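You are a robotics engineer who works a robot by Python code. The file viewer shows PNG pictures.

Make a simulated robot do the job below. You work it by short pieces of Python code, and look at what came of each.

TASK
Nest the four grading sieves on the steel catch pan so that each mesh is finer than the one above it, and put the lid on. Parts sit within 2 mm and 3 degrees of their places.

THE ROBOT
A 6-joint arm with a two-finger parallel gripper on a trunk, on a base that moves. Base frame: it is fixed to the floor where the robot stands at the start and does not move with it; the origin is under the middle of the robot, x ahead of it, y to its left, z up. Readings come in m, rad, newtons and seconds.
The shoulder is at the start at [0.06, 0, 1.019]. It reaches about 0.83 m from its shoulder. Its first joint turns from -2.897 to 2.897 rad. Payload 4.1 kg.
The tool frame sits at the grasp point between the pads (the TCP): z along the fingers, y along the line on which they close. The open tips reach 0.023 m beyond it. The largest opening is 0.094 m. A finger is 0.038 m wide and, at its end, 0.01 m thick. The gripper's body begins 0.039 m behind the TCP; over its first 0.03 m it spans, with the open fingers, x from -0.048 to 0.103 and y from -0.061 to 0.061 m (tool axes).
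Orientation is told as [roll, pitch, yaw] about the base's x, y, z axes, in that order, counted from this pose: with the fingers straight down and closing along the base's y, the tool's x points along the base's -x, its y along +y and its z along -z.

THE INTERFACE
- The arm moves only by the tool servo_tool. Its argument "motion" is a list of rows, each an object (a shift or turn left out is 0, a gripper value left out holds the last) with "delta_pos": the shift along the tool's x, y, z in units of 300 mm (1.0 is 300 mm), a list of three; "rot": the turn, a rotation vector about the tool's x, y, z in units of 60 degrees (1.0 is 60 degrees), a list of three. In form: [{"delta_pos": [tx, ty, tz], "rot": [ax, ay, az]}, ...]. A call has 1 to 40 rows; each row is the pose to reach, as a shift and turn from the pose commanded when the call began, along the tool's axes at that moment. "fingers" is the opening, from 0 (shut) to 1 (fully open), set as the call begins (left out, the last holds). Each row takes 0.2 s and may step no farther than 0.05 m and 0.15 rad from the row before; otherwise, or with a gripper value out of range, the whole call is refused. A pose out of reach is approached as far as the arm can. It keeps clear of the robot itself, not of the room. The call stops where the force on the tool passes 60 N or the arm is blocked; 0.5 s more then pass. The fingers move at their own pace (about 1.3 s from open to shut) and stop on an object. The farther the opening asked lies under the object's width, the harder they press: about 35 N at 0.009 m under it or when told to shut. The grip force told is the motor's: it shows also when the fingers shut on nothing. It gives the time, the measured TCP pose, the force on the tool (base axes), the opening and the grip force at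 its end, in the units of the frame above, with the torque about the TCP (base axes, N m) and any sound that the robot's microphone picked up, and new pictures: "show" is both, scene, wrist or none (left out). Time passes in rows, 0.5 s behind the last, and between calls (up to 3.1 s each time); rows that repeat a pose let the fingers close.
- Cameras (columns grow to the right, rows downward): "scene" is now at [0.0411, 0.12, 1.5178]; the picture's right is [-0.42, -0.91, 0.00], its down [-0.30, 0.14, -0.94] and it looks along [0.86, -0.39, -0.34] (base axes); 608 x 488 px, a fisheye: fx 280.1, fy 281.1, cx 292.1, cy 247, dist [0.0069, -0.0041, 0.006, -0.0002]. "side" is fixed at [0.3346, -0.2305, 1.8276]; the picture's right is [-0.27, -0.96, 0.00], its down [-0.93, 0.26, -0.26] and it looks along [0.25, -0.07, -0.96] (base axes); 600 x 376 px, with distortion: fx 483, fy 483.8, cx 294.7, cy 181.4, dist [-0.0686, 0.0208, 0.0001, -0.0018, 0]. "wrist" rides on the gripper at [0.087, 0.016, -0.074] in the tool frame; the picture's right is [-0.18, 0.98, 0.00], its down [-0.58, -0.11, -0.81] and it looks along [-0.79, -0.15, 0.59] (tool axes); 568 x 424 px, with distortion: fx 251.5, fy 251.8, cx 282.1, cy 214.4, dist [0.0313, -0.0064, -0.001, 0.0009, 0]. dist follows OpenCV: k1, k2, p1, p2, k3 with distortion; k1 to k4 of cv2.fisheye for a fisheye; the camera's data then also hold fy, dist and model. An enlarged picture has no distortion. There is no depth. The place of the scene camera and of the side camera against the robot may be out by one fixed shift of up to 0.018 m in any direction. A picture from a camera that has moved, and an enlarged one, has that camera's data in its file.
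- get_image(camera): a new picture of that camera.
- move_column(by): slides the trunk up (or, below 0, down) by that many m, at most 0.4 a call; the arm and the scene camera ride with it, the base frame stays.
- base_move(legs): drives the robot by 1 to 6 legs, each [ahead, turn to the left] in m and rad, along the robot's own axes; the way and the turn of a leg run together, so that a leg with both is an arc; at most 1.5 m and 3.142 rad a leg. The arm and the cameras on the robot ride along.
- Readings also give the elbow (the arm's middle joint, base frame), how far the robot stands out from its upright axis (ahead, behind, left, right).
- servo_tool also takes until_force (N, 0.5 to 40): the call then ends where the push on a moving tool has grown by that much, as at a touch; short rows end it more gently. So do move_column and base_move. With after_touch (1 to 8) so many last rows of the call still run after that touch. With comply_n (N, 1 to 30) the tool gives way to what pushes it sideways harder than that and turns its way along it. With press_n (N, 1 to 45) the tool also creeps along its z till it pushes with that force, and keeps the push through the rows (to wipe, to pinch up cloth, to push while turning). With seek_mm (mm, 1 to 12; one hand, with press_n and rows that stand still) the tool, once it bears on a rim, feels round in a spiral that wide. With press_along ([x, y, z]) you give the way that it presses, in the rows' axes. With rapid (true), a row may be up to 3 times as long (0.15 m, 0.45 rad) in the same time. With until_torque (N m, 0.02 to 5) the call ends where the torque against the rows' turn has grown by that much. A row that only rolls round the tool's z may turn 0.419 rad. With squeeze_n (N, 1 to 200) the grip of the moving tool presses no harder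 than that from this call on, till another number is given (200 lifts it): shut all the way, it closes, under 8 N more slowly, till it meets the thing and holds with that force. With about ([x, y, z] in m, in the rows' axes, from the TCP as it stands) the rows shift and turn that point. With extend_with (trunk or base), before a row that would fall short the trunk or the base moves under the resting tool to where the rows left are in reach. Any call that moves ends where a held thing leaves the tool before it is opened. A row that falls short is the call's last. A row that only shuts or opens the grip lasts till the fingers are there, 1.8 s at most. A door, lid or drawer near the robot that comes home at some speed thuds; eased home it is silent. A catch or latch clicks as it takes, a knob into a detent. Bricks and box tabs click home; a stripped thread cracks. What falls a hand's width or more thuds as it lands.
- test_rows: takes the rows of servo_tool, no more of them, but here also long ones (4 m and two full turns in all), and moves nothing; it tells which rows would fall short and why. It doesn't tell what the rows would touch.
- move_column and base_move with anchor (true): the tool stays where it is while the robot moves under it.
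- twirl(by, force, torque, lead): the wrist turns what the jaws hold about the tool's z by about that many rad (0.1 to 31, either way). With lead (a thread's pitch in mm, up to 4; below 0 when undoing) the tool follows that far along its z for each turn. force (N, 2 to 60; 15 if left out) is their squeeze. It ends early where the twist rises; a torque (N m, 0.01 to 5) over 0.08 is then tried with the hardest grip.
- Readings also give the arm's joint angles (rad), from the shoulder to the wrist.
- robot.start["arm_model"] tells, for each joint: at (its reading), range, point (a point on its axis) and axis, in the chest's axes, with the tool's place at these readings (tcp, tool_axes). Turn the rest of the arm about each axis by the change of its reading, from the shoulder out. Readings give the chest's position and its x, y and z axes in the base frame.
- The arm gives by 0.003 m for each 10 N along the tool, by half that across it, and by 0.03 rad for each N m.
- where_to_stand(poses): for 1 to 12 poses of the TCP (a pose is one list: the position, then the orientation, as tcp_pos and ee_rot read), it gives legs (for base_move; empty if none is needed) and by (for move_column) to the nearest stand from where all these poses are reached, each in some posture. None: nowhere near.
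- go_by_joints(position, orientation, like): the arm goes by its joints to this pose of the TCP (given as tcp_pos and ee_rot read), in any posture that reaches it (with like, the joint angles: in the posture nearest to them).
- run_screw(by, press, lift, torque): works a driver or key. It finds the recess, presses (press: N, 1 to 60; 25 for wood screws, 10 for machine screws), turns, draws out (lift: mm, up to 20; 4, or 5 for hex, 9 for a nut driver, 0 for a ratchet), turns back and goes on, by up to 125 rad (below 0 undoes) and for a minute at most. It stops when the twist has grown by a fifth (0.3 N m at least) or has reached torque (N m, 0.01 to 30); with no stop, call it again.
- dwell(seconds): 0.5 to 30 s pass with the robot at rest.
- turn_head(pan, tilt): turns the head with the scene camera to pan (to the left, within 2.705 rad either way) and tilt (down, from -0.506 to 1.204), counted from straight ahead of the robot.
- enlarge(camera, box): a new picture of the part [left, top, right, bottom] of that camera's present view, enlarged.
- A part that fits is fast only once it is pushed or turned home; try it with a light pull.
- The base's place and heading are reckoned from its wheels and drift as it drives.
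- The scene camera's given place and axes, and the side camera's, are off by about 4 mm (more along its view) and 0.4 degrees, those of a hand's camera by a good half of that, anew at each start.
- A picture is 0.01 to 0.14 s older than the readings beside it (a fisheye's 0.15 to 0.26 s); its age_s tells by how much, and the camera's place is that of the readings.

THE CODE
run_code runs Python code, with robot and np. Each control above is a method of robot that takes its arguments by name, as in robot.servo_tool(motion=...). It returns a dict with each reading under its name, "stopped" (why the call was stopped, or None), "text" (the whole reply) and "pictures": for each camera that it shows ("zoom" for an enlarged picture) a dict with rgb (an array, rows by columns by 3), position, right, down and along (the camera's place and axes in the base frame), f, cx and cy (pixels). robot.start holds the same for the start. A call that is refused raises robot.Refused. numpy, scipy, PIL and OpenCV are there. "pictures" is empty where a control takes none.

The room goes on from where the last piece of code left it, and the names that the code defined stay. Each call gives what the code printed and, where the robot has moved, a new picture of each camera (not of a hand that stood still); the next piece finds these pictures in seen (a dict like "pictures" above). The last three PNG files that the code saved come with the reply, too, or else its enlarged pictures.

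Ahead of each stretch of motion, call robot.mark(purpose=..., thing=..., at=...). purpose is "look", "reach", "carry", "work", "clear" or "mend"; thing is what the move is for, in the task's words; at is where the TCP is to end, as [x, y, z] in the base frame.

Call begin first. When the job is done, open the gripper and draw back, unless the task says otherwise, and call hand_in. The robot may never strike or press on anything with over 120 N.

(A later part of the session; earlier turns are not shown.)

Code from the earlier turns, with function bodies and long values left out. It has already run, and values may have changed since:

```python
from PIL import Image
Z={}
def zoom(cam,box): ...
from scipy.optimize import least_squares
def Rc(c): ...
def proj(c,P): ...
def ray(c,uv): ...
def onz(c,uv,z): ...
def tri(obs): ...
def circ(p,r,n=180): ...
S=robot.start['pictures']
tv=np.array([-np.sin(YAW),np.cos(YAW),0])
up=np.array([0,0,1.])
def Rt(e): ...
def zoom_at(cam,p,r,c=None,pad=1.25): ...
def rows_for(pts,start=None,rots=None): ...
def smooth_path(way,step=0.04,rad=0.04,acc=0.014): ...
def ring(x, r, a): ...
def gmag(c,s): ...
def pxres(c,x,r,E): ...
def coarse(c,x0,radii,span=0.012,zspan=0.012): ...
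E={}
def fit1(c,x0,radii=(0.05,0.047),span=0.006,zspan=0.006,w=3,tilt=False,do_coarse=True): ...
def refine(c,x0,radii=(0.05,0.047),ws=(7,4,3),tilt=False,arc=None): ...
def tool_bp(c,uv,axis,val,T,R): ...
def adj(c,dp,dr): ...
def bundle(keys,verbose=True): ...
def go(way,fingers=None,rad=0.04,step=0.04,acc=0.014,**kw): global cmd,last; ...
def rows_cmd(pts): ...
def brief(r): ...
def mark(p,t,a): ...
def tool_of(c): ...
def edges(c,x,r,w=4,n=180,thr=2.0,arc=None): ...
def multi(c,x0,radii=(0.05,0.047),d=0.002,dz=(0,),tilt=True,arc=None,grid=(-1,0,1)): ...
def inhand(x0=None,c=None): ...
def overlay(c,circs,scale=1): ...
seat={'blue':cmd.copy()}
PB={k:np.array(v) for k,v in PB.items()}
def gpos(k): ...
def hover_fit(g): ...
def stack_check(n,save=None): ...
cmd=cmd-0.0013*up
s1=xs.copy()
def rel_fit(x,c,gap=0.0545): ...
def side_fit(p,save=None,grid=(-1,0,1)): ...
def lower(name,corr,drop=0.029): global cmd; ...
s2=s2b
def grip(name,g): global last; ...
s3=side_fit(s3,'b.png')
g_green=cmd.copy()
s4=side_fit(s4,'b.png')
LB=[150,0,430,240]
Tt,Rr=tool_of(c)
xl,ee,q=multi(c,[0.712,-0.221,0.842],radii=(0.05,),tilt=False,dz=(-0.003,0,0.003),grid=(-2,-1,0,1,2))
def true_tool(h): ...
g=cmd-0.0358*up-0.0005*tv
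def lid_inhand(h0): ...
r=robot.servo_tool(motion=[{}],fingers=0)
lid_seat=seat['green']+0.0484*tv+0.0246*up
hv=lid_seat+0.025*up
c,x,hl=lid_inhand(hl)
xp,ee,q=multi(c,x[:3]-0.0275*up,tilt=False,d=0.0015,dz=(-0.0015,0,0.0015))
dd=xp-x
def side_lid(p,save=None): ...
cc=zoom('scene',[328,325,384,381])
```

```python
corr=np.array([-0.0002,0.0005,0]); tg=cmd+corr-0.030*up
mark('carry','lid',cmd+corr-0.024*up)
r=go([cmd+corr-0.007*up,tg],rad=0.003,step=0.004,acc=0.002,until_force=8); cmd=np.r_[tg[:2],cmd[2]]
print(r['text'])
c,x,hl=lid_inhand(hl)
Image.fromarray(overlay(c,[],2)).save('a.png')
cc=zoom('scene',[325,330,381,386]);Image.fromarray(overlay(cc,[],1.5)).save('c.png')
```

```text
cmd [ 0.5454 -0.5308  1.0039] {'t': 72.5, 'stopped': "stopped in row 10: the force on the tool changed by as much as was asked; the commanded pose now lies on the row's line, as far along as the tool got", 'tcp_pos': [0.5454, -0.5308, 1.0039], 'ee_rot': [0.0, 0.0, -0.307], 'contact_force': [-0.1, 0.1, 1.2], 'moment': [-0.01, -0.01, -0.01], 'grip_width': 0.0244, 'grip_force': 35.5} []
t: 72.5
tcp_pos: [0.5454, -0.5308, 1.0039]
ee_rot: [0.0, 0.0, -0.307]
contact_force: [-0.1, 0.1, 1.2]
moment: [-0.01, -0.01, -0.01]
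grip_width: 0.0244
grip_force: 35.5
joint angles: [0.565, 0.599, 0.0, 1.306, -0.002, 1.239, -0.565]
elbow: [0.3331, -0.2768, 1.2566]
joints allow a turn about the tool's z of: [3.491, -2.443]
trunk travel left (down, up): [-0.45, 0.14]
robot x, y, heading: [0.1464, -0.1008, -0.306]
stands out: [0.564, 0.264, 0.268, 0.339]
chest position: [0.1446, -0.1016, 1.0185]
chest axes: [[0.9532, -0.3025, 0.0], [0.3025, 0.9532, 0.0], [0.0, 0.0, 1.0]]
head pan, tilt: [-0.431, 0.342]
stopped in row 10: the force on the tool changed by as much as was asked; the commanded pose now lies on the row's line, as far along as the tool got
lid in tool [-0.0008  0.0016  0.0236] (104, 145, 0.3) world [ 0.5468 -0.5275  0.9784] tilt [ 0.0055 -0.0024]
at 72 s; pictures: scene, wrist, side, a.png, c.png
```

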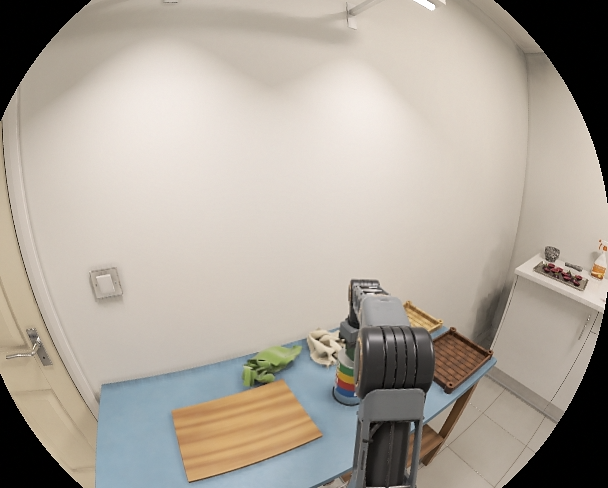

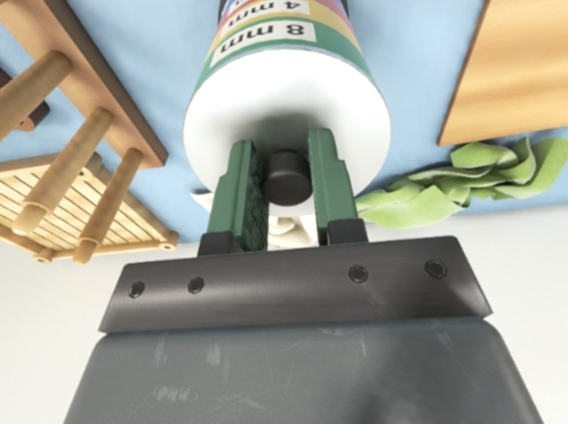

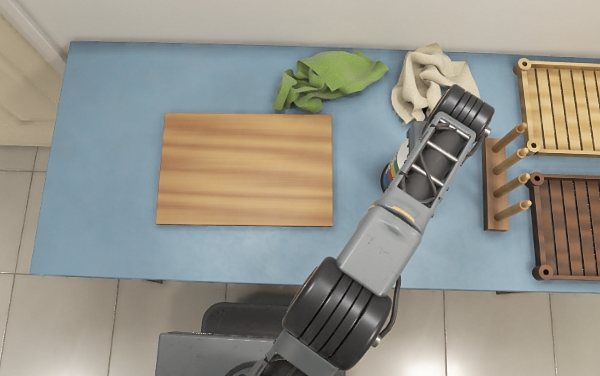

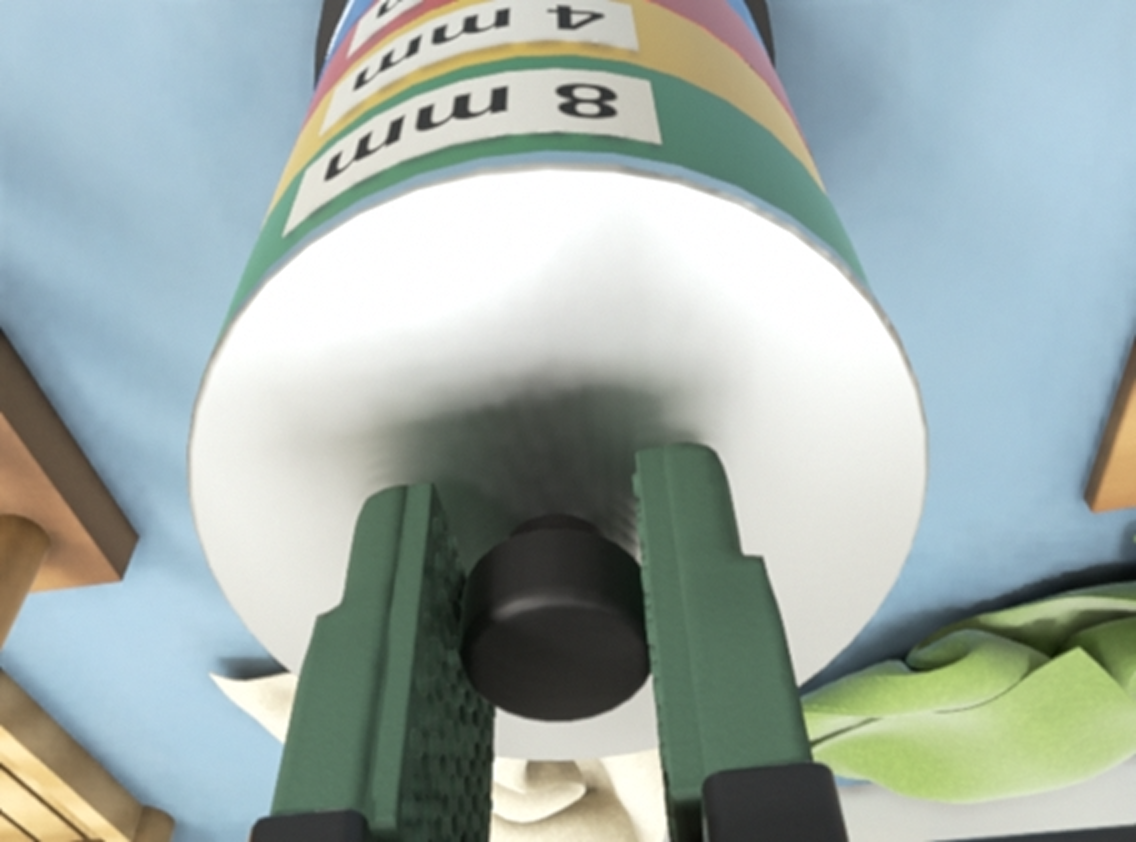

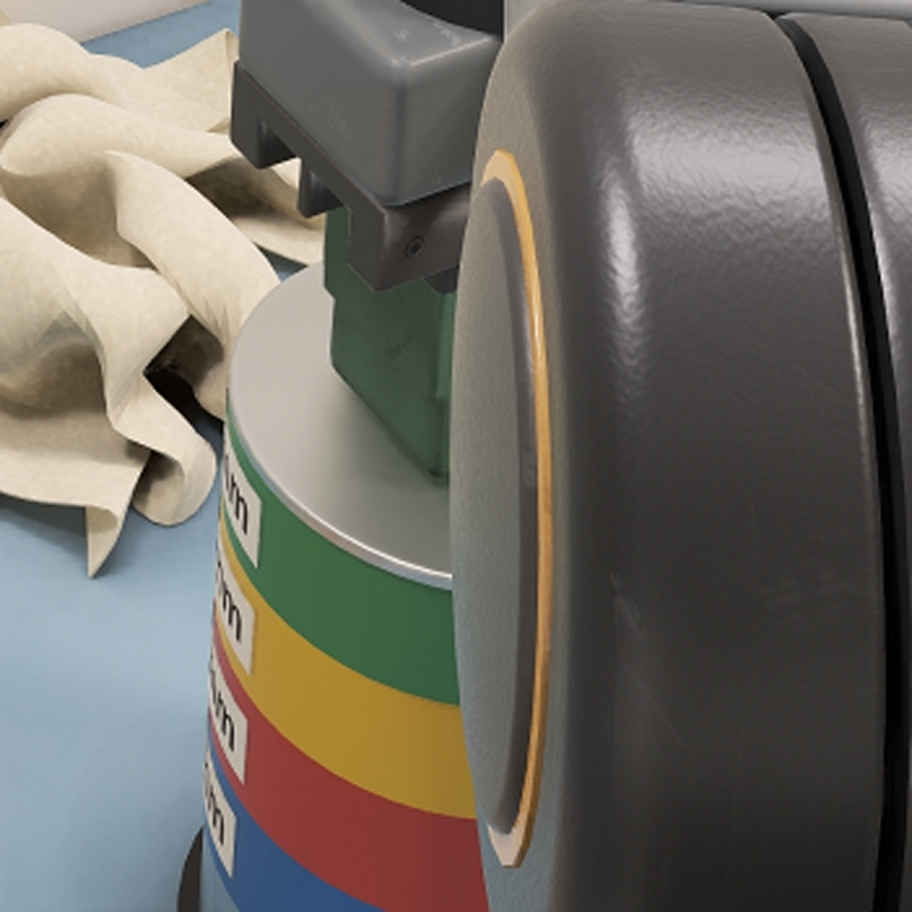

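```python
end=np.array([0.37,-0.57,1.11])
mark('clear','lid',end)
r=robot.servo_tool(motion=[{}],fingers=0.6); brief(r); last=r
assert r['grip_width']>0.045
go([cmd+0.10*up,end],fingers=1.0,rad=0.035,step=0.038,acc=0.006)
s5=side_lid(s4+0.003*up)
print('rims (side cam)',s1,s2,s3,s4,s5)
cs=zoom('side',[345,120,485,215]); cc=zoom('scene',[316,335,392,411]); cw=zoom_at('wrist',np.array([0.547,-0.53,0.92]),0.085)
Image.fromarray(overlay(cs,[(s5,0.05)],1.5)).save('a.png');Image.fromarray(overlay(cc,[],1.5)).save('b.png');Image.fromarray(overlay(cw,[],1.5)).save('c.png')
```

```text
cmd [ 0.5447 -0.5304  1.0039] {'t': 73.5, 'stopped': None, 'tcp_pos': [0.5454, -0.5308, 1.0038], 'ee_rot': [0.0, 0.0, -0.307], 'contact_force': [0.0, 0.5, 0.6], 'moment': [0.02, 0.0, -0.03], 'grip_width': 0.0566, 'grip_force': 0.0} ['mean force: [0.09, -0.08, 0.06]']
cmd [ 0.37 -0.57  1.11] {'t': 76.6, 'stopped': None, 'tcp_pos': [0.3698, -0.5709, 1.1081], 'ee_rot': [0.0, 0.0, -0.307], 'contact_force': [0.1, 0.6, -0.3], 'moment': [-0.03, -0.02, -0.01], 'grip_width': 0.0941, 'grip_force': 0.0} []
side lid - expected [ 0.002  -0.0029 -0.0108] (178, 180, 0.14) tilt [ 0.0007 -0.0012]
rims (side cam) [ 0.527  -0.5272  0.914 ] [ 0.5273 -0.527   0.9432] [ 0.5273 -0.5272  0.9728] [ 0.527  -0.5268  1.0021] [ 0.529  -0.5296  0.9943]
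at 77 s; pictures: scene, wrist, side, a.png, b.png, c.png
```

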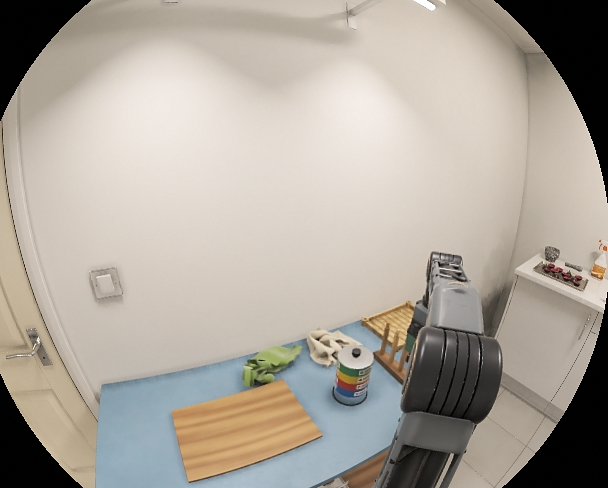

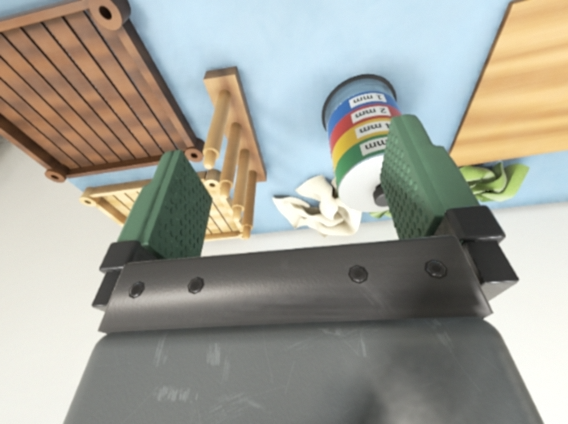

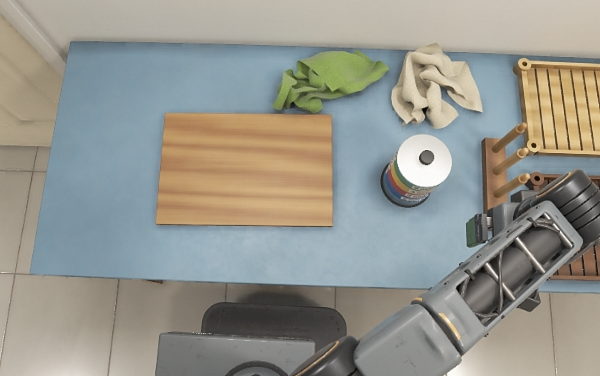

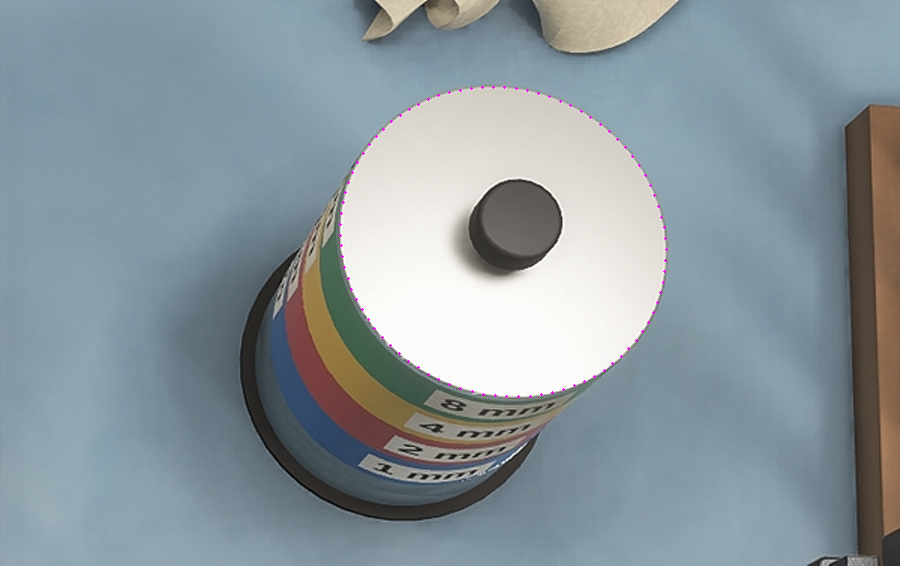

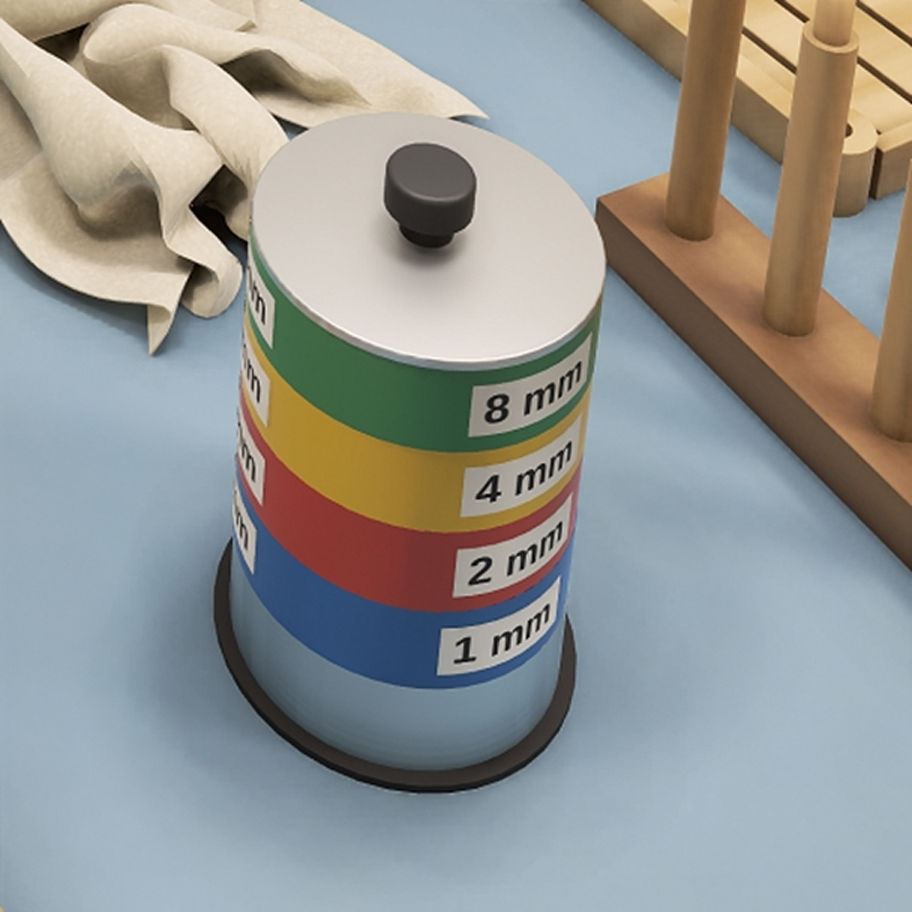

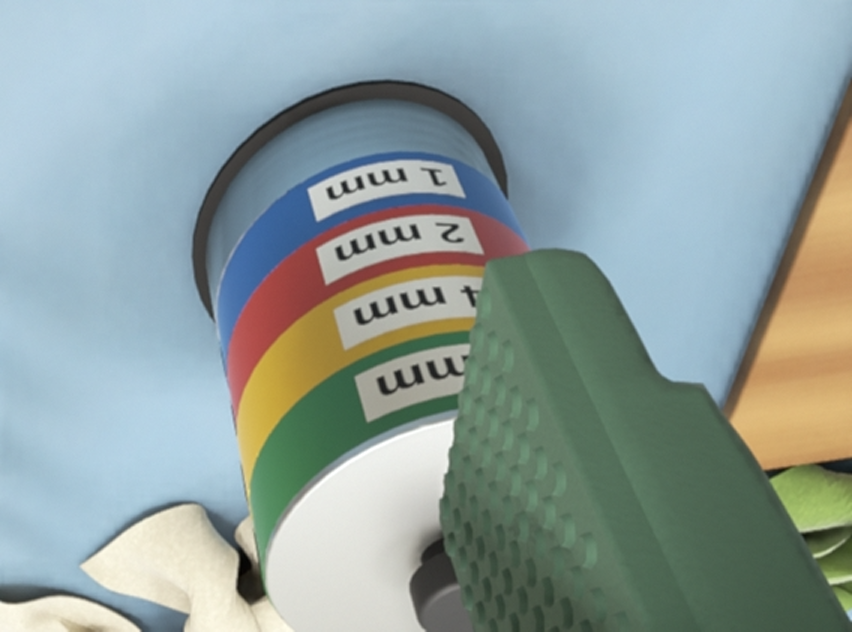

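```python
e=edges(cs,s5,0.05,w=3)
for dz in (0.002,0.003):
    s=least_squares(lambda y:pxres(cs,np.r_[y[:2],s4[2]+dz],y[2],e),np.r_[s4[:2],0.0495],x_scale=0.001,loss='cauchy',f_scale=.5); print('lid - green (mm)',dz,(s.x[:2]-s4[:2])*1000,s.x[2])
c0=Z['side','pan']; p0=E['side','pan'][0]-0.034*up
arc=(np.radians(50),np.radians(195))
def foot(c,p,r=None):
    p=p.copy(); rr=r or 0.055
    for w in (5,3,3):
        e=edges(c,p,rr,w=w,arc=arc)
        if r is None: s=least_squares(lambda y:pxres(c,np.r_[p[:2],y[0]],y[1],e),[p[2],rr],x_scale=0.001,loss='cauchy'); p[2],rr=s.x
        else: s=least_squares(lambda y:pxres(c,np.r_[y,p[2]],rr,e),p[:2],x_scale=0.001,loss='cauchy'); p[:2]=s.x
    return p,rr,np.median(np.abs(s.fun))
p,rr,q=foot(c0,p0); print(p,rr,q)
p2,_,q=foot(cs,np.r_[s1[:2],p[2]],rr); print(q,'sieves - pan (mm)',[(1000*(s_[:2]-p2[:2])).round(1) for s_ in (s1,s2,s3,s4)])
```

```text
lid - green (mm) 0.002 [-0.3027  0.6954] 0.049422007646463394
lid - green (mm) 0.003 [-0.5361  1.0543] 0.04936199437953
[ 0.5245 -0.5352  0.8494] 0.054851726839859435 0.11933341969611327
0.06662233006844309 sieves - pan (mm) [array([0.2, 0.4]), array([0.4, 0.6]), array([0.4, 0.5]), array([0.1, 0.9])]
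at 77 s; pictures: none, as the robot has not moved
```

Request:
hand_in()

```text
Handed in.
```

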